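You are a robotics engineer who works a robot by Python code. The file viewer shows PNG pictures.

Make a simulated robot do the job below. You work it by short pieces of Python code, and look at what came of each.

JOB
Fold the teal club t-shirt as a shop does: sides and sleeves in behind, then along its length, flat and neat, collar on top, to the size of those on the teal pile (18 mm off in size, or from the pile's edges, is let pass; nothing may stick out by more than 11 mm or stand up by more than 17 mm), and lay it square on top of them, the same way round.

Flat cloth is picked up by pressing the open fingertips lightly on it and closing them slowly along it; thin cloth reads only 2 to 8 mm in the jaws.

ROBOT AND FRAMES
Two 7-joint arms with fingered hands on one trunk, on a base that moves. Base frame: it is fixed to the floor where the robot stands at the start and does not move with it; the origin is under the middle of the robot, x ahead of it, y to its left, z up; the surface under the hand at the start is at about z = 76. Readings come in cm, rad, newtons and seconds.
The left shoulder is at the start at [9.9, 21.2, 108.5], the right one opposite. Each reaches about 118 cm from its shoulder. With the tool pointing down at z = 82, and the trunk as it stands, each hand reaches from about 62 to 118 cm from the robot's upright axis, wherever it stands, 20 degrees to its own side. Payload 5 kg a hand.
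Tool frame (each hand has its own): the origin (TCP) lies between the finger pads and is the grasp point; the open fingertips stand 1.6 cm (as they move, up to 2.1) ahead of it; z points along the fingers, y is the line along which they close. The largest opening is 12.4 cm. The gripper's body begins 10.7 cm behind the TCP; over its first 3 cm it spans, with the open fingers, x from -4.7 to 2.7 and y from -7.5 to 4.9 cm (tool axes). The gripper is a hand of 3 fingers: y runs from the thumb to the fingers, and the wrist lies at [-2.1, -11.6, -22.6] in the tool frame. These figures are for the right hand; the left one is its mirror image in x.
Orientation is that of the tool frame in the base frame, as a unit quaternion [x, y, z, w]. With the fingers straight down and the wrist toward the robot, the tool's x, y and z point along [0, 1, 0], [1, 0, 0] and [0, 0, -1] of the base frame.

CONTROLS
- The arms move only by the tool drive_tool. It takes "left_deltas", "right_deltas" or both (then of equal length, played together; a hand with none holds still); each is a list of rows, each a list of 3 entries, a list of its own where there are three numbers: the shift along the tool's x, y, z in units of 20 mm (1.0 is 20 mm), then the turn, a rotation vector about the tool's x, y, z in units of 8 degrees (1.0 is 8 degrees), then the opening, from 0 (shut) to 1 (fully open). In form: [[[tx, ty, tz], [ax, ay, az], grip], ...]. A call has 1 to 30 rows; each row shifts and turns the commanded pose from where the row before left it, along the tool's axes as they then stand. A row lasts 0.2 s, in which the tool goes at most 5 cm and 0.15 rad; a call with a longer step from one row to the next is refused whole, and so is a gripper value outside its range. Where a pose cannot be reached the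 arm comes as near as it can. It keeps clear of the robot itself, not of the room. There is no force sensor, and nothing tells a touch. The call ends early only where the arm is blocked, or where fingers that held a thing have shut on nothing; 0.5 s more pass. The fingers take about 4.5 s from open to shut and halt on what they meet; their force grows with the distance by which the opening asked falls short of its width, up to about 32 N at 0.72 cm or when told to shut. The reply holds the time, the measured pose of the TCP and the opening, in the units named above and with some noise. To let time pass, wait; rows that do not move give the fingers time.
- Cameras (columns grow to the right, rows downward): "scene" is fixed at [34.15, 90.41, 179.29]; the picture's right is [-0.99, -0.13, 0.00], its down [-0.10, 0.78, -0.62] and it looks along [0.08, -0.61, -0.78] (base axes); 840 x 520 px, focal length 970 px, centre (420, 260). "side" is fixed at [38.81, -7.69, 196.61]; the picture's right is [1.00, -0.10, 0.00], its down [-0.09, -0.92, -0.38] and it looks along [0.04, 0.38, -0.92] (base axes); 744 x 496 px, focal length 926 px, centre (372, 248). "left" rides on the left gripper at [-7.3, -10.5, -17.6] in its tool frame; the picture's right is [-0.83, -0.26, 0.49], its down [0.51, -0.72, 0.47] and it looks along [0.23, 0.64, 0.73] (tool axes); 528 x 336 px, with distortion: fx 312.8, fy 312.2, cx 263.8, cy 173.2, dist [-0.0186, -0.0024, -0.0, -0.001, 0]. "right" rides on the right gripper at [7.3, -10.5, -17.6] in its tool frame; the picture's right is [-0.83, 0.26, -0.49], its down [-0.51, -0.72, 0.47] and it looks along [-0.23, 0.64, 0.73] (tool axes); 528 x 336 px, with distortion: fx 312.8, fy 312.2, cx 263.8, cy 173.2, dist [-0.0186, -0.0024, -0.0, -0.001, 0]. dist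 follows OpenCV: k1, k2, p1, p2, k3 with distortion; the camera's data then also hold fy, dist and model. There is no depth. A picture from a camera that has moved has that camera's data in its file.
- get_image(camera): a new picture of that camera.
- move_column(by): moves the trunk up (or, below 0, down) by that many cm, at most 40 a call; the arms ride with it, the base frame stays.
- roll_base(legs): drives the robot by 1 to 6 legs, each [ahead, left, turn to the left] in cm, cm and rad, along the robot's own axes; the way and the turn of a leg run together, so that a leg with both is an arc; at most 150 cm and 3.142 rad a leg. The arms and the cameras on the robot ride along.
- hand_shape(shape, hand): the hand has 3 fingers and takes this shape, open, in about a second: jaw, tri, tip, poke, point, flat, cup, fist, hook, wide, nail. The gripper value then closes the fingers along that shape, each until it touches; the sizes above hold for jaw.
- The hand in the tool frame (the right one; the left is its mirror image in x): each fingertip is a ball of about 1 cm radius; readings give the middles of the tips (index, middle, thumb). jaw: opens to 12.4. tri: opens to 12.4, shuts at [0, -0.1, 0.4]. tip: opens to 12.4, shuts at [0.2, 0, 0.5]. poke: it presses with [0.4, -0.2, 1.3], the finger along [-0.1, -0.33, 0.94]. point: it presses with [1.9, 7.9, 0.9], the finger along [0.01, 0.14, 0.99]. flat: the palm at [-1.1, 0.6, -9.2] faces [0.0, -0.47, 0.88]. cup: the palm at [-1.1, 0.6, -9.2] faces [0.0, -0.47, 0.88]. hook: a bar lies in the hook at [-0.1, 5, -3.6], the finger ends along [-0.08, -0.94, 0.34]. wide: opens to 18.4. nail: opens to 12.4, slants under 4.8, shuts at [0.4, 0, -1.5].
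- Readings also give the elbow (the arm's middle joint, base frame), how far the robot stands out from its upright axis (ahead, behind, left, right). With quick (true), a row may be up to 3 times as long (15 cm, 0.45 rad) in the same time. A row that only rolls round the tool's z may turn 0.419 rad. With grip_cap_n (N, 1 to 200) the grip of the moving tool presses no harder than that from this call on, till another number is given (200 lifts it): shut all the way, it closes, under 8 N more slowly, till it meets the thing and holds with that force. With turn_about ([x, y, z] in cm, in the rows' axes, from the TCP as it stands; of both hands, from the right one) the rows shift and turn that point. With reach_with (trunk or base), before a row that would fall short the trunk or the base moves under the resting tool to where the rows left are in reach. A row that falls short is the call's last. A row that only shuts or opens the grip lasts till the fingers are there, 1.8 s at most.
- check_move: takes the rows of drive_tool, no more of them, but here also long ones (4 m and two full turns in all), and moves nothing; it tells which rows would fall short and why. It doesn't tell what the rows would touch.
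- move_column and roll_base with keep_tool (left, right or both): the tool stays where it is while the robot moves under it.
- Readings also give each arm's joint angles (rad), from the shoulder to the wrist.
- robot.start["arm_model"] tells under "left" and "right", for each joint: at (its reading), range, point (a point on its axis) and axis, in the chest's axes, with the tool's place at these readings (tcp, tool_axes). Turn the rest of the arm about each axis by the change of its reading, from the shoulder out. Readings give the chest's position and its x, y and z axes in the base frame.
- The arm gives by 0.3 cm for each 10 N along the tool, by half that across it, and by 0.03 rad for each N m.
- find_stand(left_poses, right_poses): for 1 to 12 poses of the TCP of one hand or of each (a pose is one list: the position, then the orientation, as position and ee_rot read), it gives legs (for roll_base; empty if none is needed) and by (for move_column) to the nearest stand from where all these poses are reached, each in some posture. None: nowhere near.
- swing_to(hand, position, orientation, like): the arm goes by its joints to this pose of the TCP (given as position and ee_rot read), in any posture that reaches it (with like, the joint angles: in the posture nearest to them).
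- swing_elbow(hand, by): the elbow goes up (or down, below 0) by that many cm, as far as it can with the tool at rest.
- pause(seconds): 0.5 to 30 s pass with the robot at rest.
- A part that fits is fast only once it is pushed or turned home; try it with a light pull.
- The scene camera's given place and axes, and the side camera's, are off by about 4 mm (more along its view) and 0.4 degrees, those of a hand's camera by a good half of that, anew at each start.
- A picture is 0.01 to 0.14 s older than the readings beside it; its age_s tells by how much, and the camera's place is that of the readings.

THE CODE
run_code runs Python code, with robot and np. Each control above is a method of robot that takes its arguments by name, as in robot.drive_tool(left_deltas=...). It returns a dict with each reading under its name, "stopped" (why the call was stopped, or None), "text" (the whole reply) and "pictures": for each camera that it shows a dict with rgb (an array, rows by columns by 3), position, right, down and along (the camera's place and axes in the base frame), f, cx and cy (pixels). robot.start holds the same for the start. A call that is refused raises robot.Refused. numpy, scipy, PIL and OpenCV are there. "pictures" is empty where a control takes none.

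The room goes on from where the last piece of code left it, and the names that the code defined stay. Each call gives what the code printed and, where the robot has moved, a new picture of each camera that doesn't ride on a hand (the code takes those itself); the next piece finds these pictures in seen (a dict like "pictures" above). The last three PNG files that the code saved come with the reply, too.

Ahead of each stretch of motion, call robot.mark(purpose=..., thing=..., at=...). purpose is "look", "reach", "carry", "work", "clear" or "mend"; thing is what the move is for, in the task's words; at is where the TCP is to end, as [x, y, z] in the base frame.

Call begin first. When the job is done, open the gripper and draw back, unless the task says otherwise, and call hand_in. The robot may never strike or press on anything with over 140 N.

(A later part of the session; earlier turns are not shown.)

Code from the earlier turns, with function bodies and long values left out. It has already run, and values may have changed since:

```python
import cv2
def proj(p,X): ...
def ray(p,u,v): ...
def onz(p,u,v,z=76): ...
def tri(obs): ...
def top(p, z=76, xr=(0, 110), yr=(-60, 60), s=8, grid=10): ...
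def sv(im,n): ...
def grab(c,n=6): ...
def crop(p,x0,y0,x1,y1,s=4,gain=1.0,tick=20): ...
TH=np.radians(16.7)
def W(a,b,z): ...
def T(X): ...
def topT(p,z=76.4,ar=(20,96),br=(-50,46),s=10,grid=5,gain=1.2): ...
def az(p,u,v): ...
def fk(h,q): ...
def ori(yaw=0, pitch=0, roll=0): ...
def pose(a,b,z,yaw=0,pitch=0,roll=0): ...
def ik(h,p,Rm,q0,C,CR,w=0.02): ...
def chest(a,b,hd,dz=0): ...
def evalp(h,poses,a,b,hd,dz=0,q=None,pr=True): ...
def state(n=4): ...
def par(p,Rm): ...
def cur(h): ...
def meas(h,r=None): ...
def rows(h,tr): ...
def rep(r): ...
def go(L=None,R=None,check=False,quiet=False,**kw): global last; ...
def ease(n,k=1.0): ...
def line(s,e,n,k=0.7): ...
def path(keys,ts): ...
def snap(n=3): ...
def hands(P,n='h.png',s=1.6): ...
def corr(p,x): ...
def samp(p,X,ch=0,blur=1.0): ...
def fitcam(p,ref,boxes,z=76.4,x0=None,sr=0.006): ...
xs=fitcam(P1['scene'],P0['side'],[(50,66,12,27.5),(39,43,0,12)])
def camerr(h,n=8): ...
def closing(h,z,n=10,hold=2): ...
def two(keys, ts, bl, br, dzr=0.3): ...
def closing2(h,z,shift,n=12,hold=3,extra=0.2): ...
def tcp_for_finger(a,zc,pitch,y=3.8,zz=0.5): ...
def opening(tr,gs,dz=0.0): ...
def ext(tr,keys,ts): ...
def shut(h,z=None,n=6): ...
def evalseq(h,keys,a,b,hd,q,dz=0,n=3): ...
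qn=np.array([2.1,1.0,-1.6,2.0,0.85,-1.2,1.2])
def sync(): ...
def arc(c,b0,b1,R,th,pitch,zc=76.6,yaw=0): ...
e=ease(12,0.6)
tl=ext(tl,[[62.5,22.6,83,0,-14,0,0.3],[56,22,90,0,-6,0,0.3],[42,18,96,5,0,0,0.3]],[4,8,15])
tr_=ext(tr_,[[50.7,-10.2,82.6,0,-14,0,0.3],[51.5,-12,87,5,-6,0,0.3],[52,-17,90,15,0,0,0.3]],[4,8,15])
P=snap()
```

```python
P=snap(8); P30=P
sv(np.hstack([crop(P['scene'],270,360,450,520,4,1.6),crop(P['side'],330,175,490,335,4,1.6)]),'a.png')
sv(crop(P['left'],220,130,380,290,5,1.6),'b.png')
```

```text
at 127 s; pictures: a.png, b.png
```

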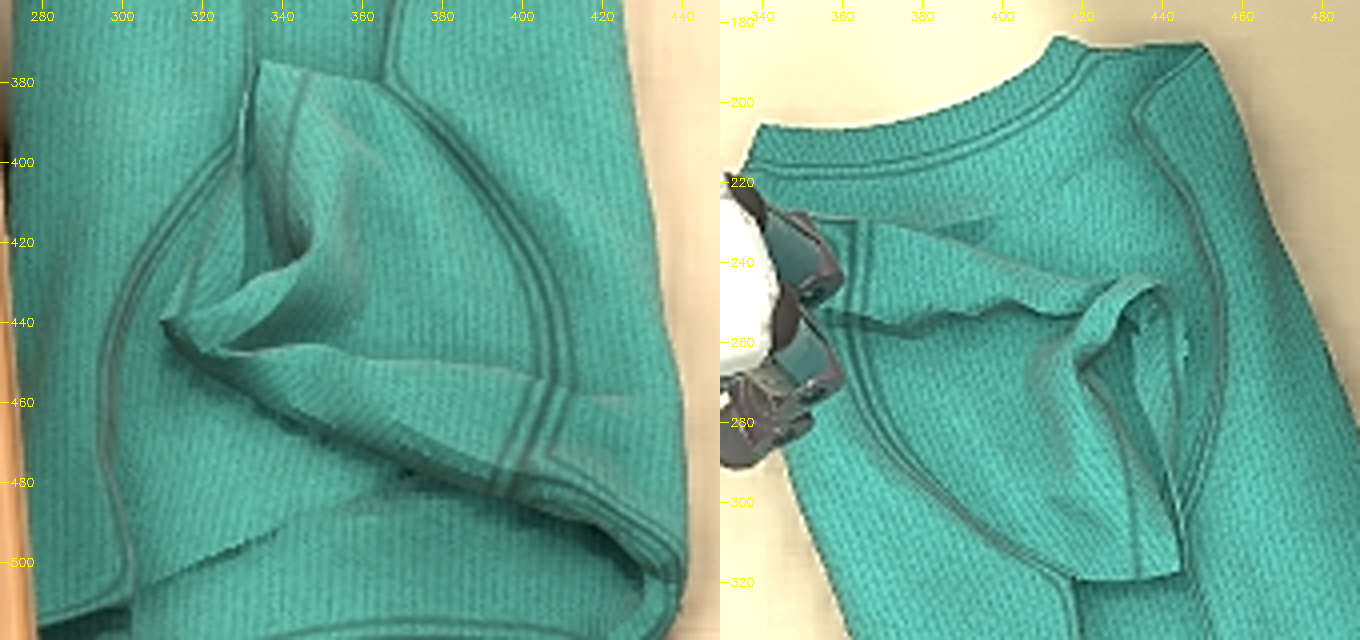

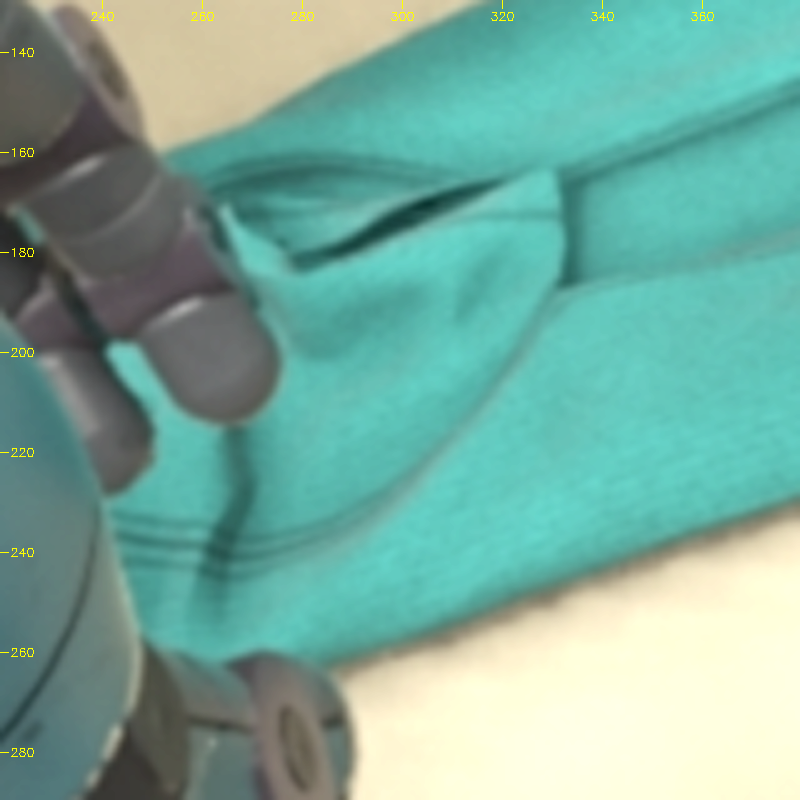

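```python
import itertools,time
oL=[[62,23.5,79.5,58,0,0],[65,22.5,79,58,0,0],[47.5,-11,77.5,69,1,0],[49,10,92,69,0,0],[50.6,30.5,80.5,69,-15,0],[49.3,12,77.5,69,1,0],[42,10,103,50,5,0]]
oR=[[62.5,-12,77.5,103,1,0],[64,9,92,103,0,0],[65.6,29.5,80.5,103,-15,0],[64.3,11,77.5,103,1,0],[55,3,103,84,5,0]]
pL=[[30,-20,106,-17,0,0],[52,-20,83,-17,-18,0]]; pR=[[30,-35.5,106,17,0,0],[52,-35.5,83,17,-18,0]]
def mm(s): return min([-1 if t.startswith('!') else float(t.split('/')[0]) for t in s.split()])
t0=time.time(); res=[]
for a,b,hd in itertools.product((-24,-16),(-20,-10,0),(0,12,24)):
    q1,s1=evalseq('left',oL,a,b,hd,qn,n=2); _,s2=evalseq('left',pL,a,b,hd,q1,n=2)
    q2,s3=evalseq('right',oR,a,b,hd,qn,n=2); _,s4=evalseq('right',pR,a,b,hd,q2,n=2)
    print((a,b,hd),mm(s1),mm(s3),'| place',mm(s2),mm(s4),'   ',s3,'|',s4)
print(time.time()-t0)
```

```text
(-24, -20, 0) 0.11 -1 | place 0.17 0.1     0.60/j5 0.08/j1 !0.00/j1 !0.02/j1 0.60/j1 | 0.10/j3 0.65/j5
(-24, -20, 12) 0.22 -1 | place 0.28 0.01     0.71/j5 0.54/j1 !0.01/j1 0.50/j1 0.76/j0 | 0.01/j3 0.60/j3
(-24, -20, 24) 0.24 -1 | place 0.38 -1     0.78/j5 0.67/j5 !0.12/j3 !0.00/j3 !0.00/j3 | !0.00/j3 0.50/j3
(-24, -10, 0) 0.12 -1 | place 0.28 0.12     0.62/j5 0.40/j1 !0.00/j1 0.36/j1 0.71/j0 | 0.12/j3 0.65/j5
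(-24, -10, 12) 0.21 -1 | place 0.39 0.06     0.67/j5 0.61/j5 !0.09/j1 0.72/j1 0.76/j5 | 0.06/j3 0.62/j3
(-24, -10, 24) 0.14 0.48 | place 0.19 0.02     0.71/j5 0.61/j5 0.48/j1 0.77/j5 0.74/j5 | 0.02/j3 0.54/j3
(-24, 0, 0) 0.14 -1 | place 0.38 0.21     0.54/j5 0.53/j5 !0.00/j1 0.57/j1 0.73/j0 | 0.21/j3 0.67/j5
(-24, 0, 12) 0.18 0.38 | place 0.27 0.16     0.65/j5 0.60/j5 0.38/j1 0.74/j5 0.73/j5 | 0.16/j3 0.70/j3
(-24, 0, 24) -1 0.57 | place -1 0.15     0.66/j5 0.57/j5 0.63/j5 0.75/j5 0.71/j5 | 0.15/j3 0.63/j3
(-16, -20, 0) 0.04 -1 | place 0.02 -1     0.68/j5 0.35/j1 !0.00/j1 0.33/j1 0.65/j0 | !0.00/j3 0.50/j3
(-16, -20, 12) 0.16 -1 | place 0.12 -1     0.74/j5 0.66/j1 !0.00/j1 0.66/j1 0.69/j0 | !0.00/j3 0.38/j3
(-16, -20, 24) 0.24 0.35 | place 0.22 -1     0.83/j5 0.70/j5 0.35/j1 0.86/j5 0.68/j3 | !0.00/j3 0.29/j3
(-16, -10, 0) 0.07 -1 | place 0.15 -1     0.64/j5 0.55/j1 !0.00/j1 0.54/j1 0.71/j0 | !0.00/j3 0.51/j3
(-16, -10, 12) 0.16 0.29 | place 0.25 -1     0.75/j5 0.67/j5 0.29/j1 0.82/j5 0.71/j3 | !0.00/j3 0.41/j3
(-16, -10, 24) 0.18 0.59 | place 0.28 -1     0.82/j3 0.69/j5 0.65/j1 0.86/j5 0.59/j3 | !0.00/j3 0.34/j3
(-16, 0, 0) 0.1 0.21 | place 0.32 0.07     0.63/j5 0.61/j5 0.21/j1 0.71/j1 0.76/j5 | 0.07/j3 0.57/j3
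(-16, 0, 12) 0.17 0.56 | place 0.33 0.04     0.71/j5 0.64/j5 0.56/j1 0.80/j5 0.65/j3 | 0.04/j3 0.48/j3
(-16, 0, 24) 0.0 0.54 | place 0.08 0.04     0.80/j4 0.69/j5 0.70/j5 0.87/j5 0.54/j3 | 0.04/j3 0.43/j3
17.61926555633545
at 127 s; pictures: none, as the robot has not moved
```

```python
robot.mark(purpose="reach",thing="teal club t-shirt: second sleeve's tip, then the hem",at=[float(x) for x in W(62,23.5,79.5)])
r=robot.roll_base(legs=[[3.9,5.7,0.21]],keep_tool="both"); last=r; sync(); rep(r); print(T(list(r['robot x, y, heading'][:2])+[0]),np.degrees(r['robot x, y, heading'][2]-TH))
C=np.array(r['chest position']); CR=np.array(r['chest axes']).T
q0=np.array(r['left_joint angles'])
for tgt in ([44,20,96,45,0,0],[50,21,92,50,0,0]):
    q=qn.copy()
    for _ in range(4): q,e,m=ik('left',W(*tgt[:3]),ori(*tgt[3:]),q,C,CR)
    print(tgt,q.round(2),e,m.min())
    for f in np.linspace(0,1,9):
        p,Rm,pts=fk('left',q0+(q-q0)*f); print('  ',T(C+CR@p).round(0),'wrist',T(C+CR@pts[5]).round(0),'elbow',T(C+CR@pts[3]).round(0))
```

```text
t 129.6 stopped None
left cmd [42.12 17.72 96.01  5.06 -0.16  0.44  0.3 ] 
   meas [42.12 17.72 96.01  5.06 -0.16  0.44] w 3.71 tips [[-0.89, 2.76, 0.53], [1.45, 2.77, 0.53], [0.01, -2.84, 0.39]] 
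   q [-0.291, 2.442, 1.077, 2.183, 1.279, -1.108, 1.442] elb [  8.  55. 130.]
right cmd [ 52.01 -17.18  90.06  15.15   0.36   0.07   0.3 ] 
   meas [ 52.01 -17.18  90.06  15.15   0.36   0.07] w 3.59 tips [[0.9, 2.81, 0.45], [-1.49, 2.76, 0.53], [0.0, -2.86, 0.34]] 
   q [2.295, 1.25, -1.58, 2.152, 1.131, -1.199, 0.929] elb [ 19. -60. 110.]
[-23.17080199  -1.99580434   0.        ] 11.60411507946267
[44, 20, 96, 45, 0, 0] [ 2.57  0.62 -1.75  2.07  1.25 -1.73  1.97] 0.0007375739030929869 0.2797896506671693
   [42. 18. 96.] wrist [ 30.  19. 119.] elbow [  8.  55. 130.]
   [ 41.  40. 102.] wrist [ 28.  34. 123.] elbow [ -7.  61. 133.]
   [ 34.  55. 103.] wrist [ 22.  47. 124.] elbow [-19.  65. 128.]
   [29. 60. 98.] wrist [ 18.  55. 120.] elbow [-25.  67. 118.]
   [30. 57. 92.] wrist [ 19.  56. 115.] elbow [-23.  68. 107.]
   [36. 47. 89.] wrist [ 25.  50. 112.] elbow [-14.  68. 101.]
   [41. 34. 90.] wrist [ 31.  38. 113.] elbow [ -2.  66. 101.]
   [43. 24. 92.] wrist [ 35.  25. 116.] elbow [  9.  61. 109.]
   [44. 20. 96.] wrist [ 34.  13. 119.] elbow [ 15.  53. 122.]
[50, 21, 92, 50, 0, 0] [ 2.49  0.56 -1.78  1.91  1.19 -1.7   1.98] 0.0006351071912229233 0.30529867665626176
   [42. 18. 96.] wrist [ 30.  19. 119.] elbow [  8.  55. 130.]
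   [ 41.  41. 102.] wrist [ 28.  35. 123.] elbow [ -6.  61. 132.]
   [ 35.  57. 102.] wrist [ 23.  49. 124.] elbow [-19.  65. 127.]
   [30. 63. 96.] wrist [ 19.  58. 119.] elbow [-24.  68. 117.]
   [31. 60. 89.] wrist [ 21.  59. 112.] elbow [-22.  68. 106.]
   [38. 50. 84.] wrist [ 28.  53. 107.] elbow [-13.  68.  99.]
   [44. 36. 84.] wrist [ 36.  40. 108.] elbow [-0. 65. 99.]
   [48. 25. 87.] wrist [ 40.  26. 112.] elbow [ 11.  59. 107.]
   [50. 21. 92.] wrist [ 41.  14. 115.] elbow [ 18.  51. 120.]
at 130 s; pictures: scene, side
```

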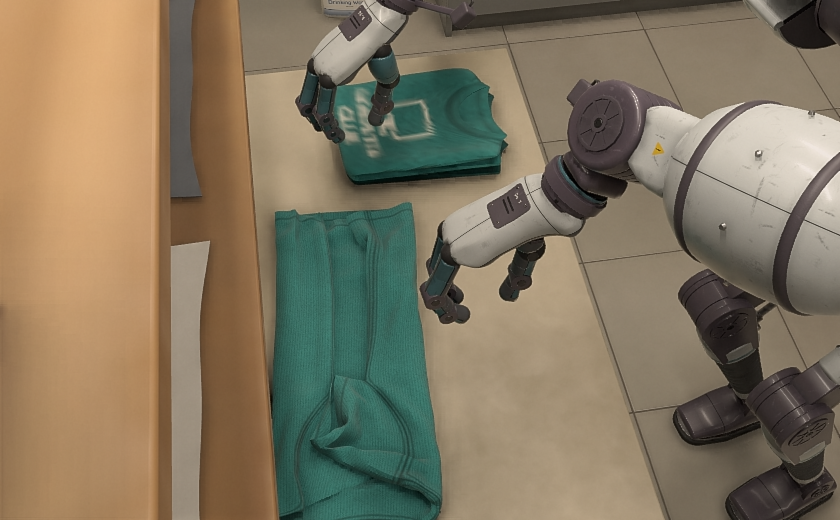

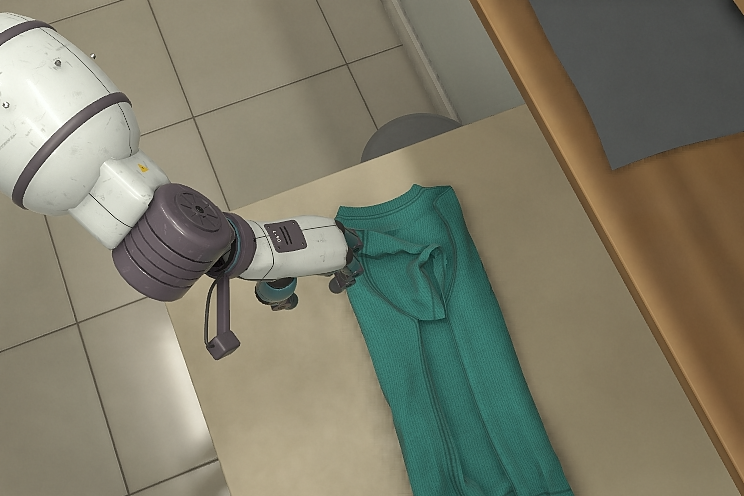

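```python
tgt=[45,21,96,40,0,0]; q=qn.copy()
for _ in range(4): q,e,m=ik('left',W(*tgt[:3]),ori(*tgt[3:]),q,C,CR)
ps=pose(*tgt)
try:
    r=robot.swing_to(hand='left',position=[float(x) for x in ps[:3]],orientation=[float(x) for x in ps[3:]],like=[float(x) for x in q]); last=r; sync(); rep(r); print(r['text'][:300])
except robot.Refused as ex: print('refused',ex)
```

```text
t 139.4 stopped None
left cmd [44.98 21.02 95.99 40.06 -0.04 -0.25  0.3 ] 
   meas [44.98 21.02 95.99 40.06 -0.04 -0.25] w 3.71 tips [[-0.89, 2.76, 0.53], [1.45, 2.77, 0.53], [0.01, -2.84, 0.39]] 
   q [2.463, 0.667, -1.642, 2.07, 1.175, -1.742, 1.84] elb [ 15.  55. 119.]
right cmd [ 52.05 -17.12  90.04  15.15   0.36   0.07   0.3 ] 
   meas [ 52.05 -17.12  90.04  15.15   0.36   0.07] w 3.59 tips [[0.9, 2.81, 0.45], [-1.49, 2.76, 0.53], [0.0, -2.86, 0.34]] 
   q [2.293, 1.248, -1.581, 2.15, 1.129, -1.197, 0.93] elb [ 19. -60. 110.]
time_s: 139.4
left_position: [37.04, 33.06, 95.99]
left_ee_rot: [0.286, 0.958, -0.001, 0.002]
left_gripper_width: 3.71
left_shape: jaw
left_fingertips: [[-0.89, 2.76, 0.53], [1.45, 2.77, 0.53], [0.01, -2.84, 0.39]]
left_joint angles: [2.463, 0.667, -1.642, 2.07, 1.175, -1.742, 1.84]
left_elbow: [-1.
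at 139 s; pictures: scene, side
```

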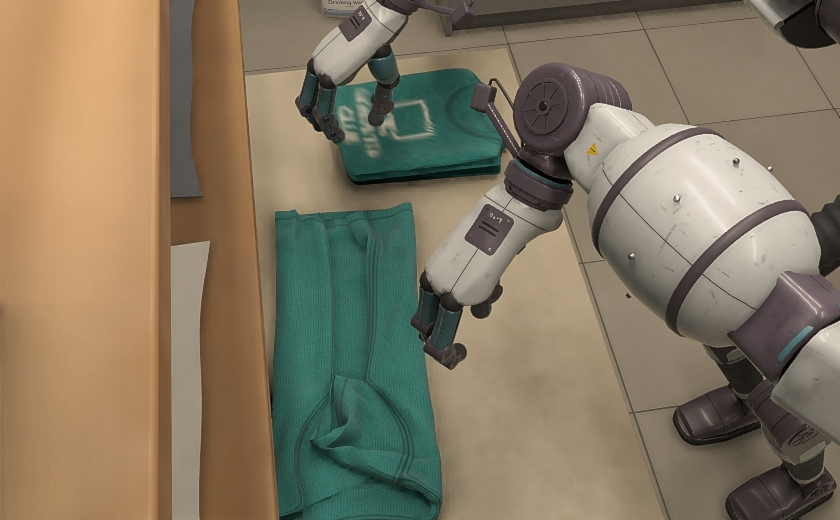

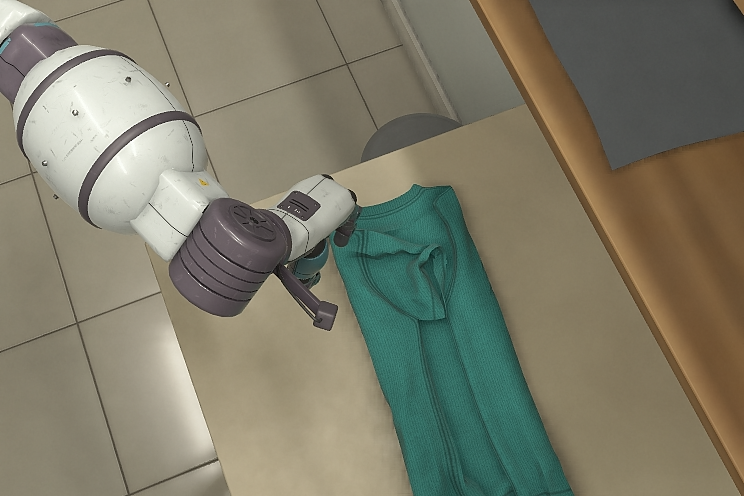

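```python
P=snap(6); P31=P
Sx=corr(P['scene'],xs)
for nm,s_,d_ in [('tip',(309.5,439.5),(440,246.5)),('curl',(346,425),(419,267)),('ridge',(323,447),(428,246)),('ridge2',(347,445),(404,251)),('seam x ridge',(406,455),(363,254)),('seam top',(395,482),(364,230)),('low corner',(334,375.5),(445,318)),('armpit',(366,380),(418,319)),('sleeve1 top',(301,505),(433,204))]:
    X,e=tri([(Sx,*s_),(P['side'],*d_)]); print(nm,T(X).round(1),e)
hands(P)
```

```text
tip [62.4 23.1 79.4] [array([2.5, 0.3]), array([ 2. , -0.5])]
curl [58.3 21.6 79. ] [array([-0., -0.]), array([-0.,  0.])]
ridge [61.  24.  78.9] [array([2.2, 0.2]), array([ 1.8, -0.4])]
ridge2 [57.9 24.4 79.1] [array([5.1, 0.5]), array([ 4.2, -0.9])]
seam x ridge [52.  26.4 78.7] [array([-0.2, -0. ]), array([-0.2,  0. ])]
seam top [53.5 29.6 78.9] [array([1. , 0.1]), array([ 0.8, -0.1])]
low corner [58.9 13.9 77.7] [array([0.4, 0. ]), array([ 0.4, -0.1])]
armpit [55.3 15.2 77.8] [array([-1. , -0.1]), array([-0.9,  0.2])]
sleeve1 top [64.3 30.1 77.7] [array([0.8, 0.1]), array([ 0.6, -0.1])]
at 139 s; pictures: h.png
```

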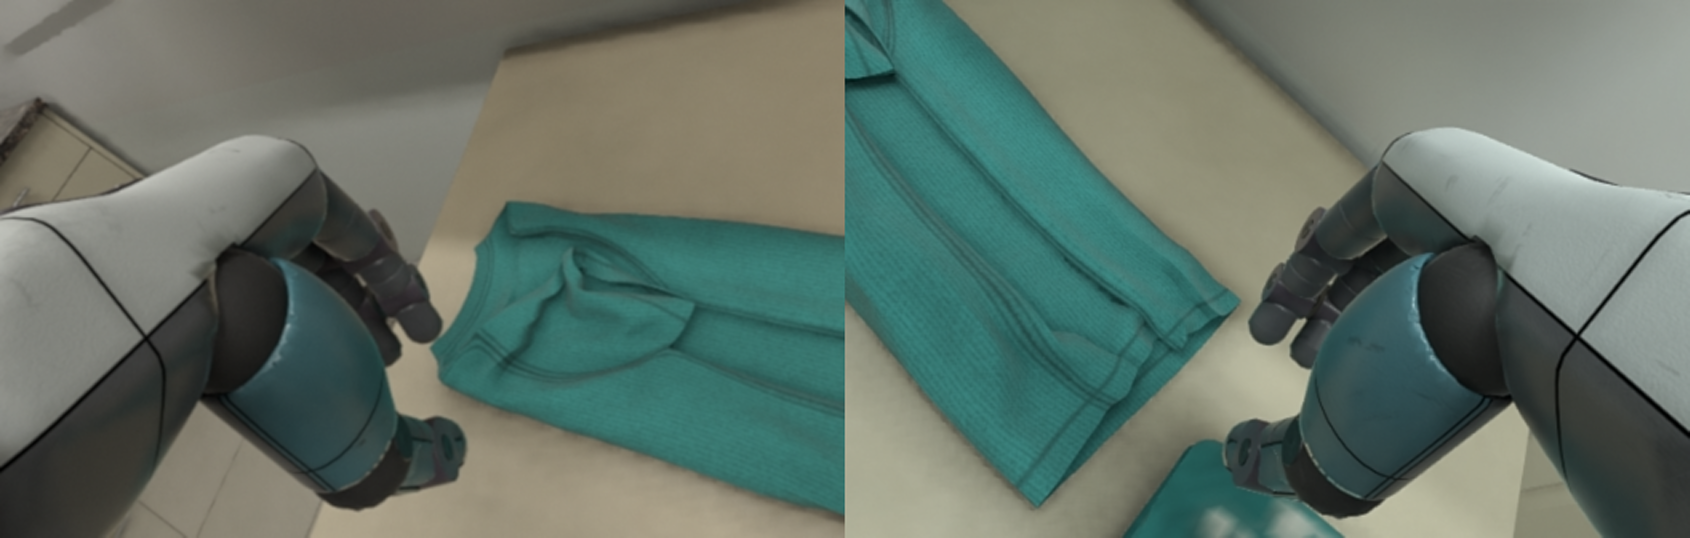

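```python
robot.mark(purpose="mend",thing="teal club t-shirt: draw the second sleeve flat",at=[float(x) for x in W(65.5,22,79)])
tl=path([cur('left'),[55,22.3,89,55,0,0,0.27],[61.7,23.2,82.5,64,0,0,0.26],[62.2,23.2,78.6,65,0,0,0.26]],[0,6,12,17])
c=go(tl,check=True)
if 'every row' in c['text']:
    go(tl)
    P=snap(4); P32=P
    sv(np.hstack([crop(P['left'],170,110,370,310,4,1.6),crop(P['scene'],260,360,420,520,5,1.6)]),'a.png')
```

```text
every row is in reach
left fingertips at the last pose, as now bent (base frame): [[54.2, 42.8, 78.1], [51.8, 43.1, 78.1], [52.4, 37.2, 78.3]]
t 143.2 stopped None
left cmd [62.2  23.2  78.6  65.   -0.    0.    0.26] 
   meas [62.2  23.25 78.58 65.04 -0.14  0.33] w 3.38 tips [[-0.82, 2.66, 0.55], [1.43, 2.6, 0.42], [0.01, -2.69, 0.32]] 
   q [2.227, 0.382, -1.759, 1.457, 1.033, -1.681, 2.019] elb [ 24.  44. 109.]
right cmd [ 52.05 -17.12  90.04  15.15   0.36   0.07   0.3 ] 
   meas [ 52.06 -17.1   90.02  15.15   0.2    0.11] w 3.59 tips [[0.9, 2.81, 0.45], [-1.49, 2.76, 0.53], [0.0, -2.86, 0.34]] 
   q [2.295, 1.248, -1.58, 2.152, 1.133, -1.199, 0.929] elb [ 18. -60. 110.]
at 143 s; pictures: scene, side, a.png
```

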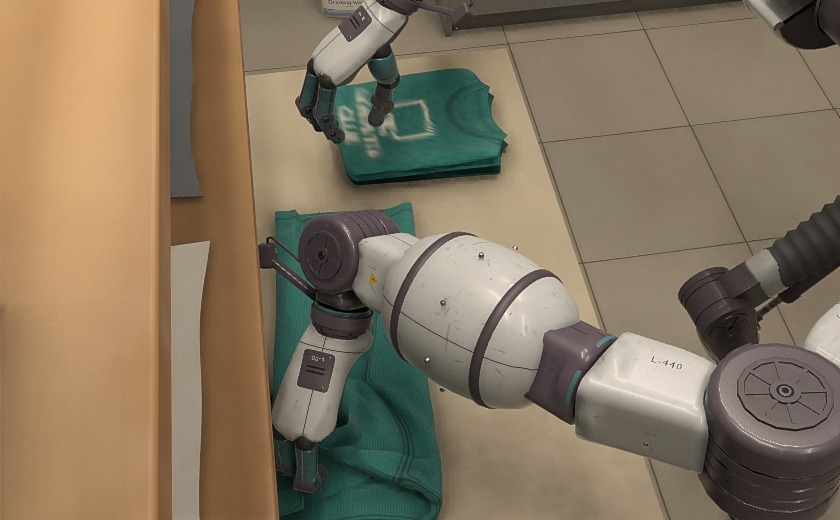

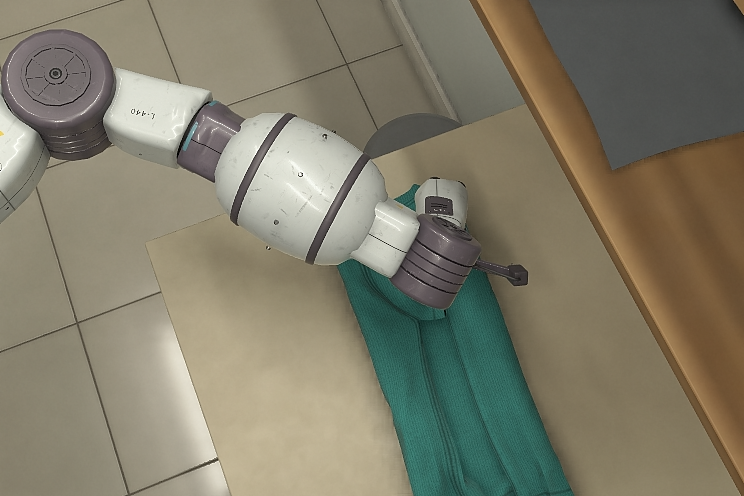

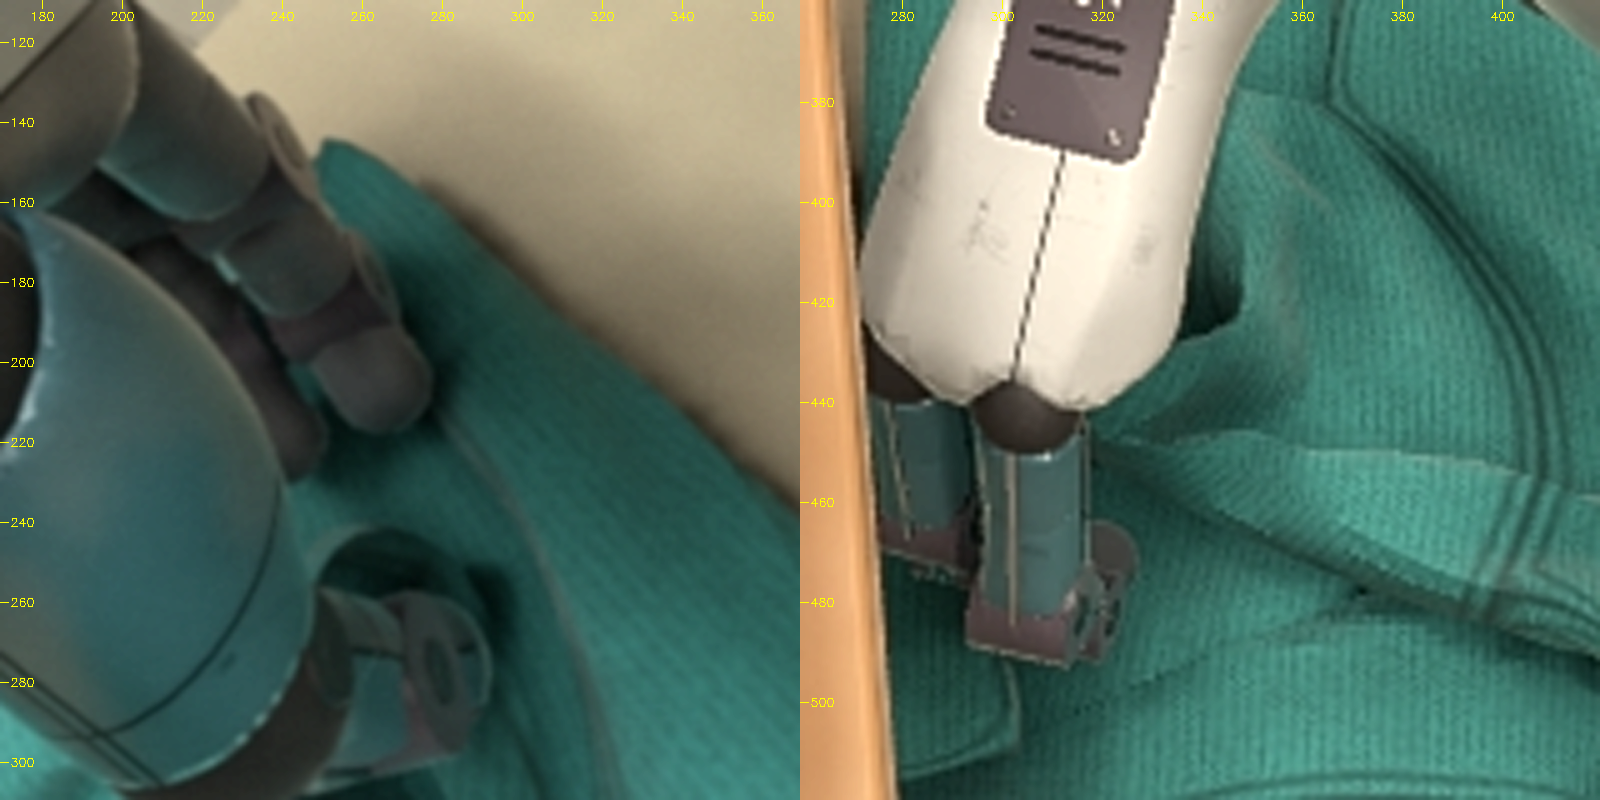

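```python
go(shut('left',None,3),quiet=True)
go(line(cur('left'),[65.2,22.4,79.3,65,0,0,0],6))
P=snap(4); P33=P
sv(np.hstack([crop(P['left'],170,110,370,310,4,1.6),crop(P['scene'],260,360,460,520,4,1.6)[:800].repeat(1,0) if False else cv2.resize(crop(P['scene'],260,360,460,520,4,1.6),(1000,800))]),'a.png')
```

```text
t 146.6 stopped None
left cmd [65.2 22.4 79.3 65.  -0.   0.   0. ] 
   meas [65.2  22.45 79.25 64.92 -0.14  0.33] w 0.34 tips [[-1.4, 0.47, 0.26], [1.51, 0.74, 0.39], [-0.18, -0.2, -0.08]] 
   q [2.229, 0.321, -1.758, 1.344, 1.042, -1.656, 1.967] elb [ 26.  42. 109.]
right cmd [ 52.05 -17.12  90.04  15.15   0.36   0.07   0.3 ] 
   meas [ 52.04 -17.11  90.04  15.15   0.36   0.07] w 3.59 tips [[0.9, 2.81, 0.45], [-1.49, 2.76, 0.53], [0.0, -2.86, 0.34]] 
   q [2.293, 1.248, -1.581, 2.15, 1.129, -1.197, 0.93] elb [ 18. -60. 110.]
at 147 s; pictures: scene, side, a.png
```

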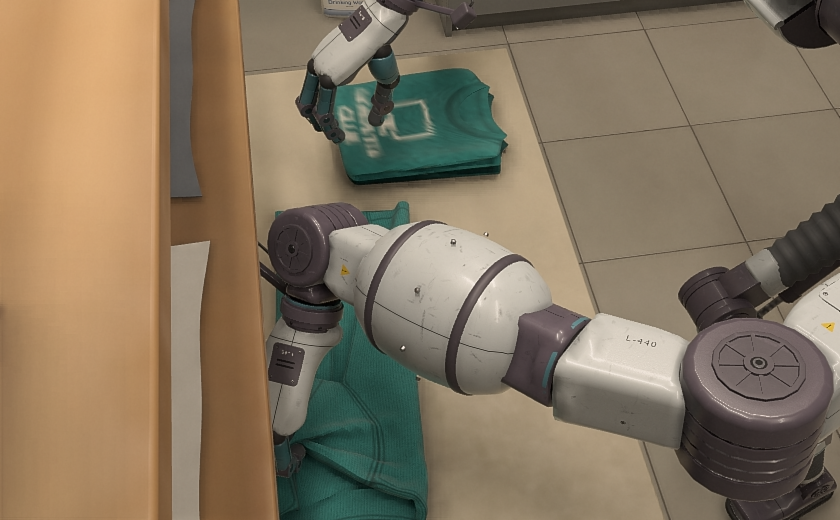

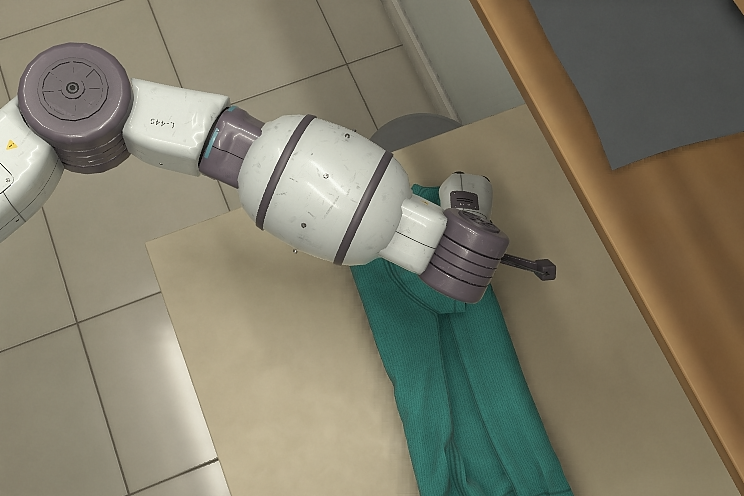

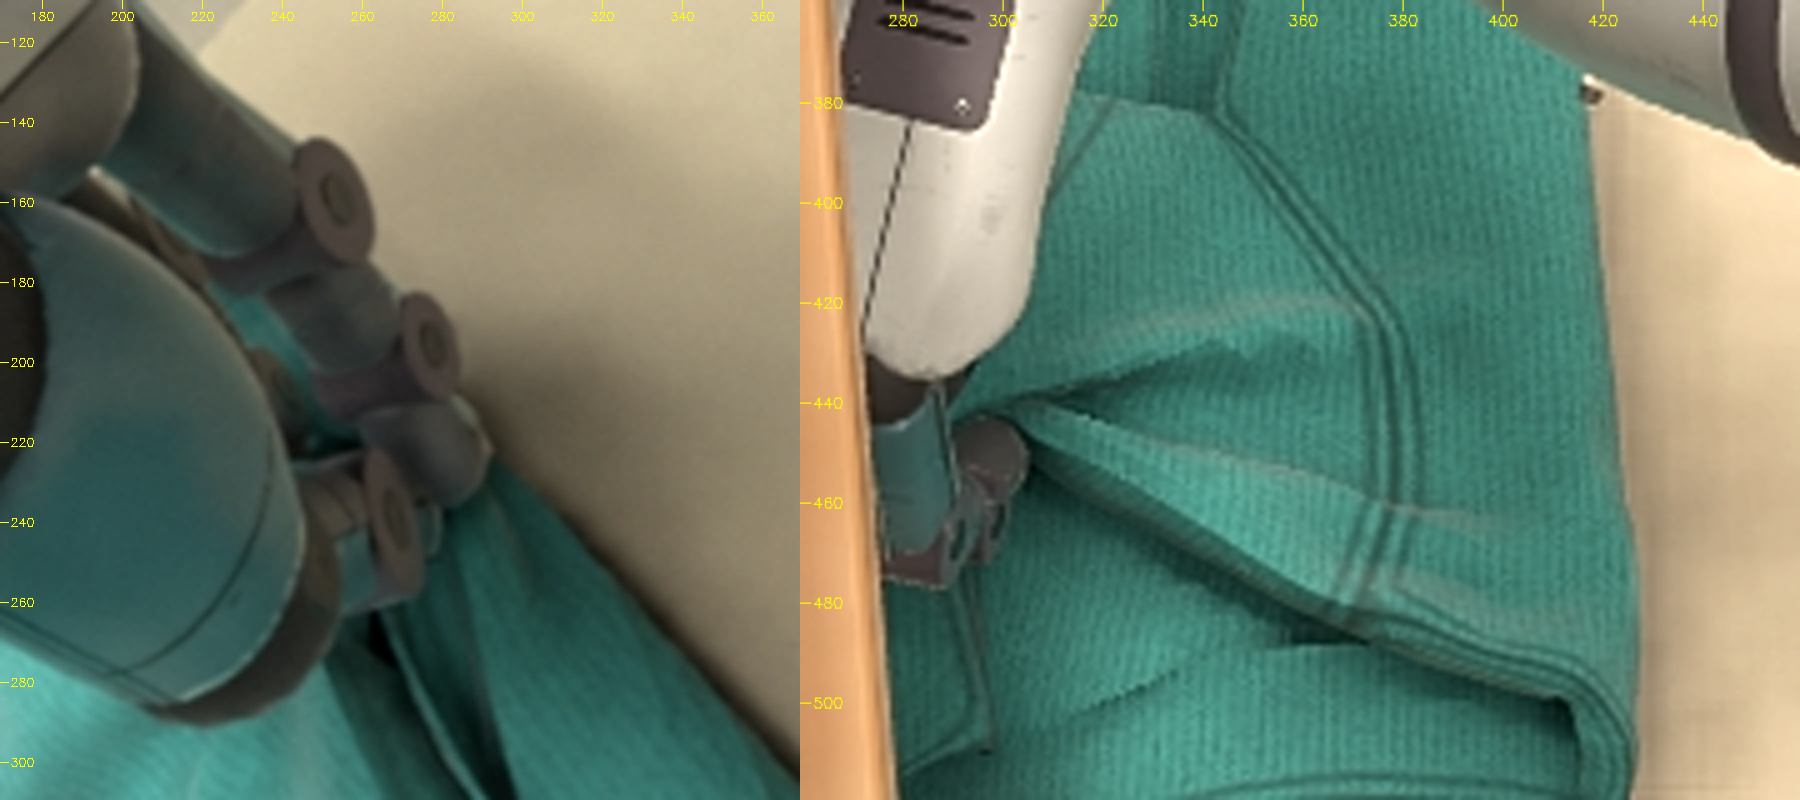

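```python
tl=path([cur('left'),[62.5,22.8,84,63,0,0,0],[56,23.4,89,58,0,0,0],[49,24,90.4,52,0,0,0],[44.3,24.3,89.3,50,0,0,0]],[0,4,8,12,16])
c=go(tl,check=True)
if 'every row' in c['text']:
    go(tl)
    P=snap(4); P34=P
    sv(np.hstack([crop(P['left'],170,110,420,335,4,1.6),crop(P['scene'],330,295,530,520,4,1.6)]),'a.png')
```

```text
every row is in reach
left fingertips at the last pose, as now bent (base frame): [[36.9, 35.9, 89.0], [34.4, 37.4, 89.1], [35.5, 35.8, 89.4]]
t 150.5 stopped None
left cmd [44.3 24.3 89.3 50.  -0.   0.   0. ] 
   meas [44.29 24.35 89.38 50.34  0.18  0.27] w 0.0 tips [[-1.08, 0.48, 0.43], [1.58, 1.06, 0.49], [0.01, 0.01, -0.01]] 
   q [2.395, 0.691, -1.709, 2.082, 1.112, -1.784, 2.009] elb [ 15.  56. 115.]
right cmd [ 52.05 -17.12  90.04  15.15   0.36   0.07   0.3 ] 
   meas [ 52.05 -17.12  90.03  15.15   0.36   0.07] w 3.59 tips [[0.9, 2.81, 0.45], [-1.49, 2.76, 0.53], [0.0, -2.86, 0.34]] 
   q [2.297, 1.248, -1.578, 2.152, 1.134, -1.201, 0.929] elb [ 18. -60. 110.]
at 150 s; pictures: scene, side, a.png
```

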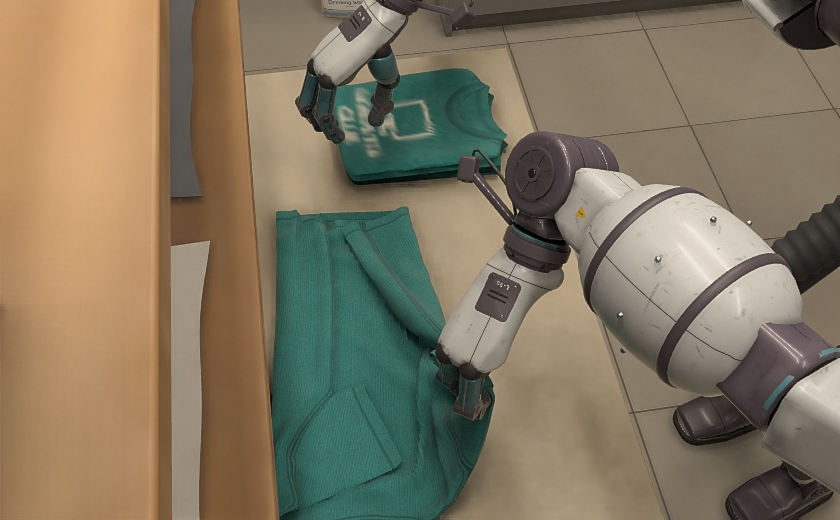

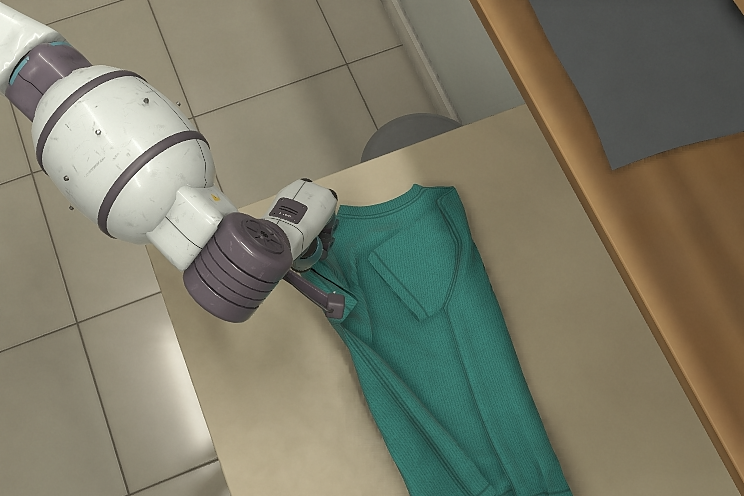

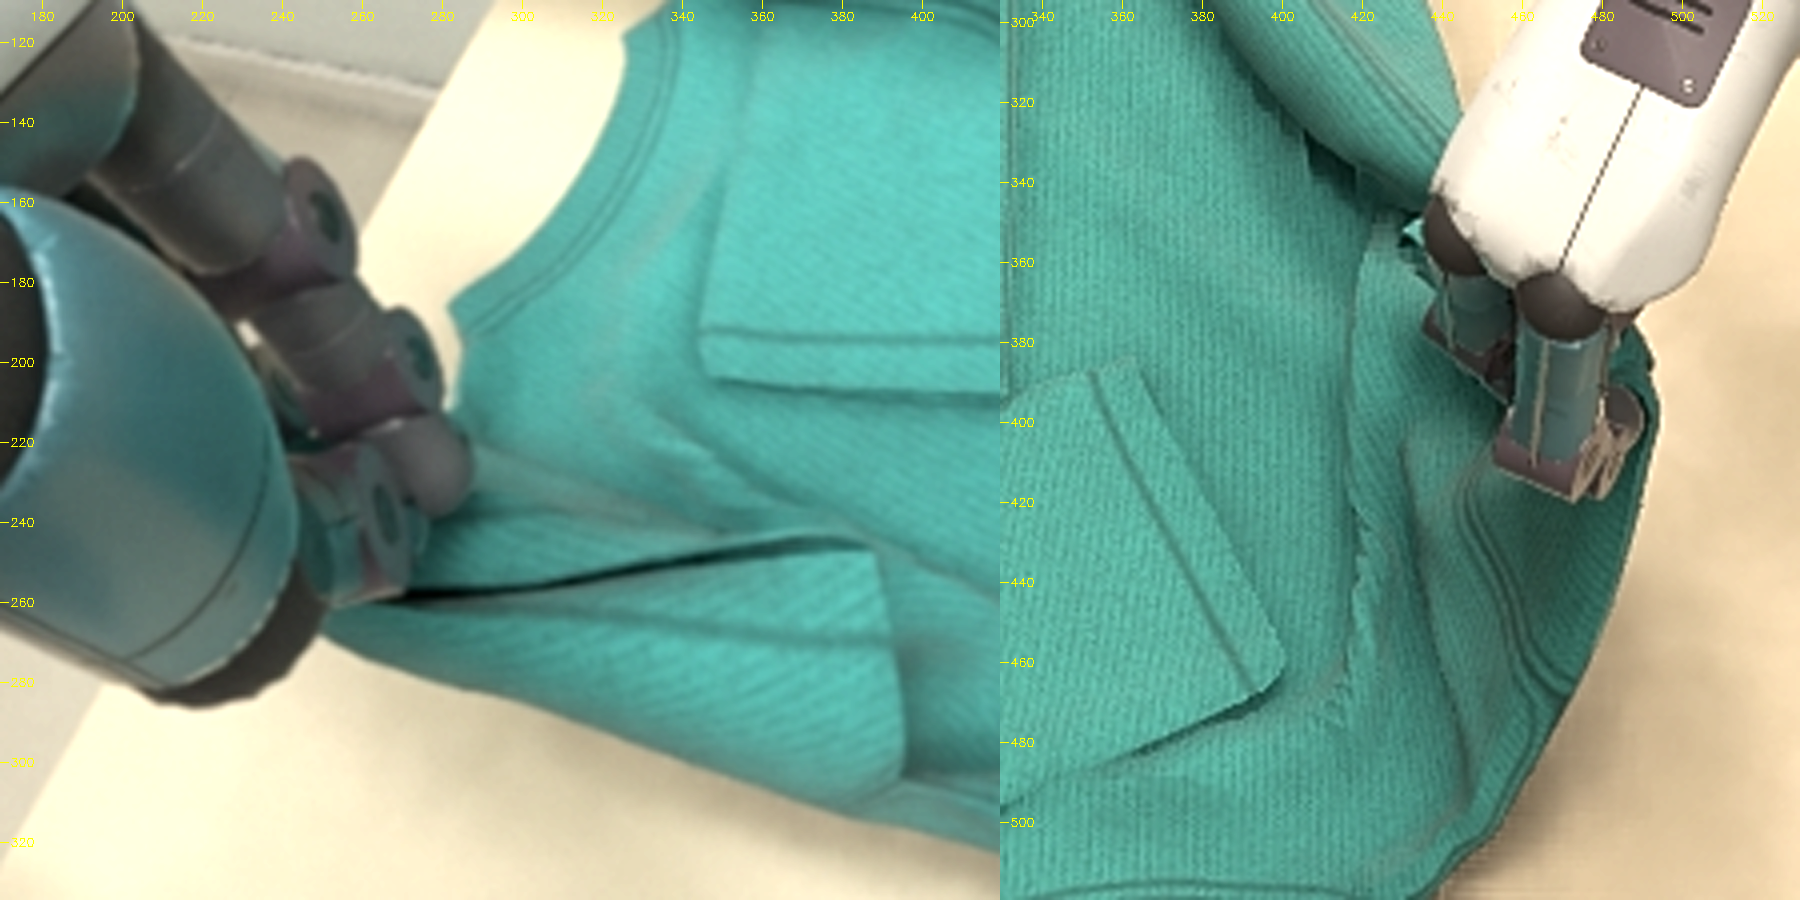

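```python
tl=path([cur('left'),[49,24,90.2,48,-2,0,0],[55.5,23.8,87.6,46,-6,0,0],[60,23.7,82.5,45,-10,0,0],[61.6,23.7,79.5,45,-12,0,0]],[0,4,8,12,16])
go(tl)
P=snap(4); P35=P
sv(np.vstack([topT(P['side'],77,(38,72),(-16,42),18,2),topT(P['scene'],76.8,(38,68),(-16,42),18,2)]),'a.png')
```

```text
t 154.1 stopped None
left cmd [ 61.6  23.7  79.5  45.  -12.   -0.    0. ] 
   meas [ 61.63  23.8   79.54  45.13 -11.8   -0.12] w 0.0 tips [[-1.08, 0.48, 0.43], [1.58, 1.06, 0.49], [0.01, 0.01, -0.01]] 
   q [2.231, 0.492, -1.707, 1.482, 1.162, -1.459, 1.62] elb [ 22.  49. 109.]
right cmd [ 52.05 -17.12  90.04  15.15   0.36   0.07   0.3 ] 
   meas [ 52.06 -17.11  90.02  15.15   0.2    0.11] w 3.59 tips [[0.9, 2.81, 0.45], [-1.49, 2.76, 0.53], [0.0, -2.86, 0.34]] 
   q [2.292, 1.248, -1.576, 2.15, 1.131, -1.201, 0.929] elb [ 18. -60. 110.]
at 154 s; pictures: scene, side, a.png
```

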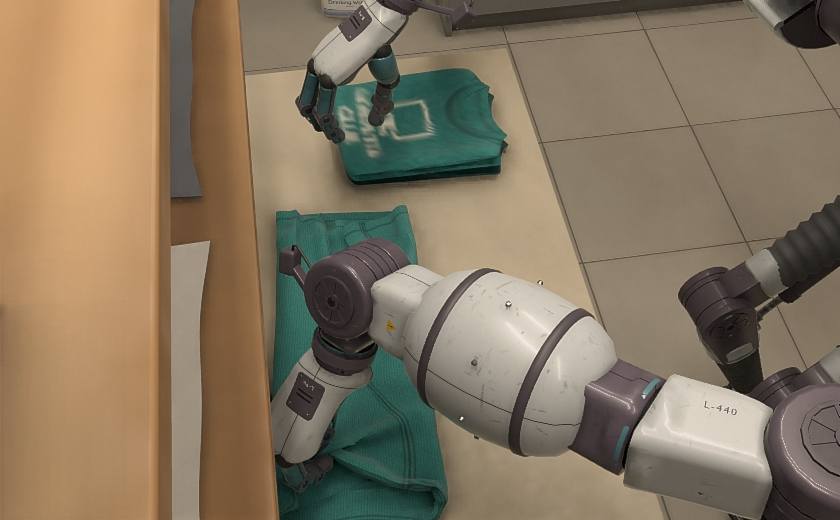

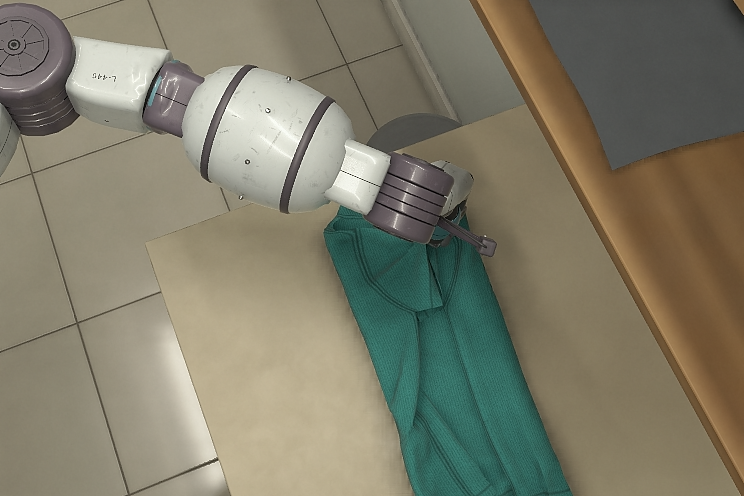

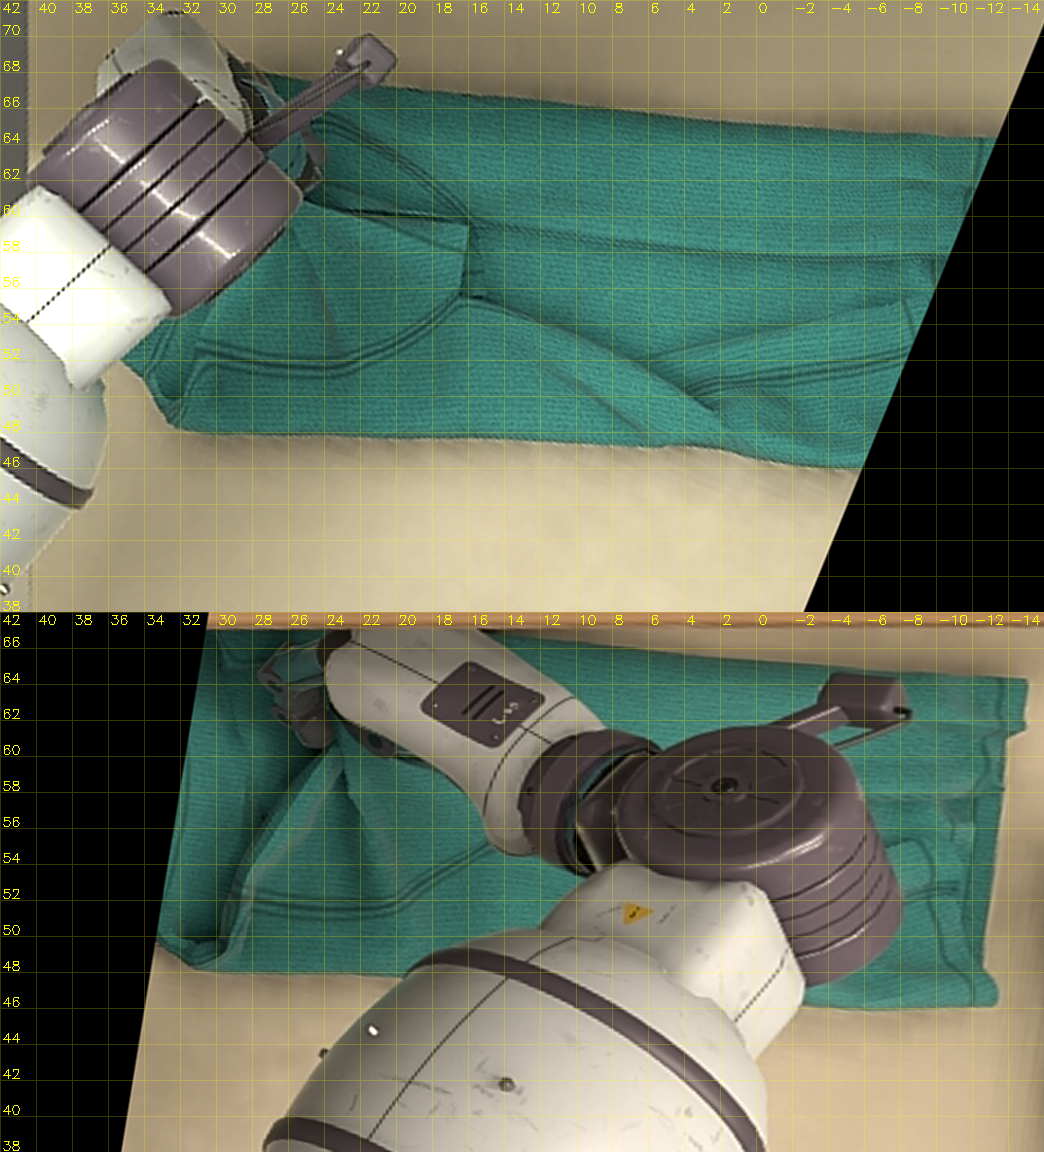

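```python
robot.mark(purpose="clear",thing="teal club t-shirt, second sleeve",at=[float(x) for x in W(44,2,88)])
tl=line(cur('left'),[62.0,23.4,79.2,45,-12,0,0],2)
tl=np.vstack([tl,opening(tl,[0.13,0.13,0.17,0.2],0.0)])
tl=ext(tl,[[63.5,23.2,80.5,45,-11,0,0.24],[62,22,84.5,47,-7,0,0.3],[52,12,88,55,-2,0,0.3],[43,2,88,60,0,0,0.3]],[3,6,12,19])
go(tl)
P=snap(4); P36=P
sv(np.vstack([topT(P['side'],77,(38,72),(-16,42),18,2),topT(P['scene'],76.8,(38,68),(-16,42),18,2)]),'a.png'); hands(P)
```

```text
t 160.8 stopped None
left cmd [43.   2.  88.  60.  -0.   0.   0.3] 
   meas [42.99  2.1  88.04 59.75  0.23  0.03] w 3.69 tips [[-0.74, 2.85, 0.55], [1.61, 2.79, 0.44], [-0.1, -2.92, 0.25]] 
   q [2.541, 0.166, -1.861, 1.899, 1.438, -1.777, 2.501] elb [ 26.  35. 123.]
right cmd [ 52.05 -17.12  90.04  15.15   0.36   0.07   0.3 ] 
   meas [ 52.04 -17.13  90.04  15.15   0.36   0.07] w 3.59 tips [[0.9, 2.81, 0.45], [-1.49, 2.76, 0.53], [0.0, -2.86, 0.34]] 
   q [2.292, 1.248, -1.576, 2.15, 1.131, -1.199, 0.929] elb [ 18. -60. 110.]
at 161 s; pictures: scene, side, a.png, h.png
```

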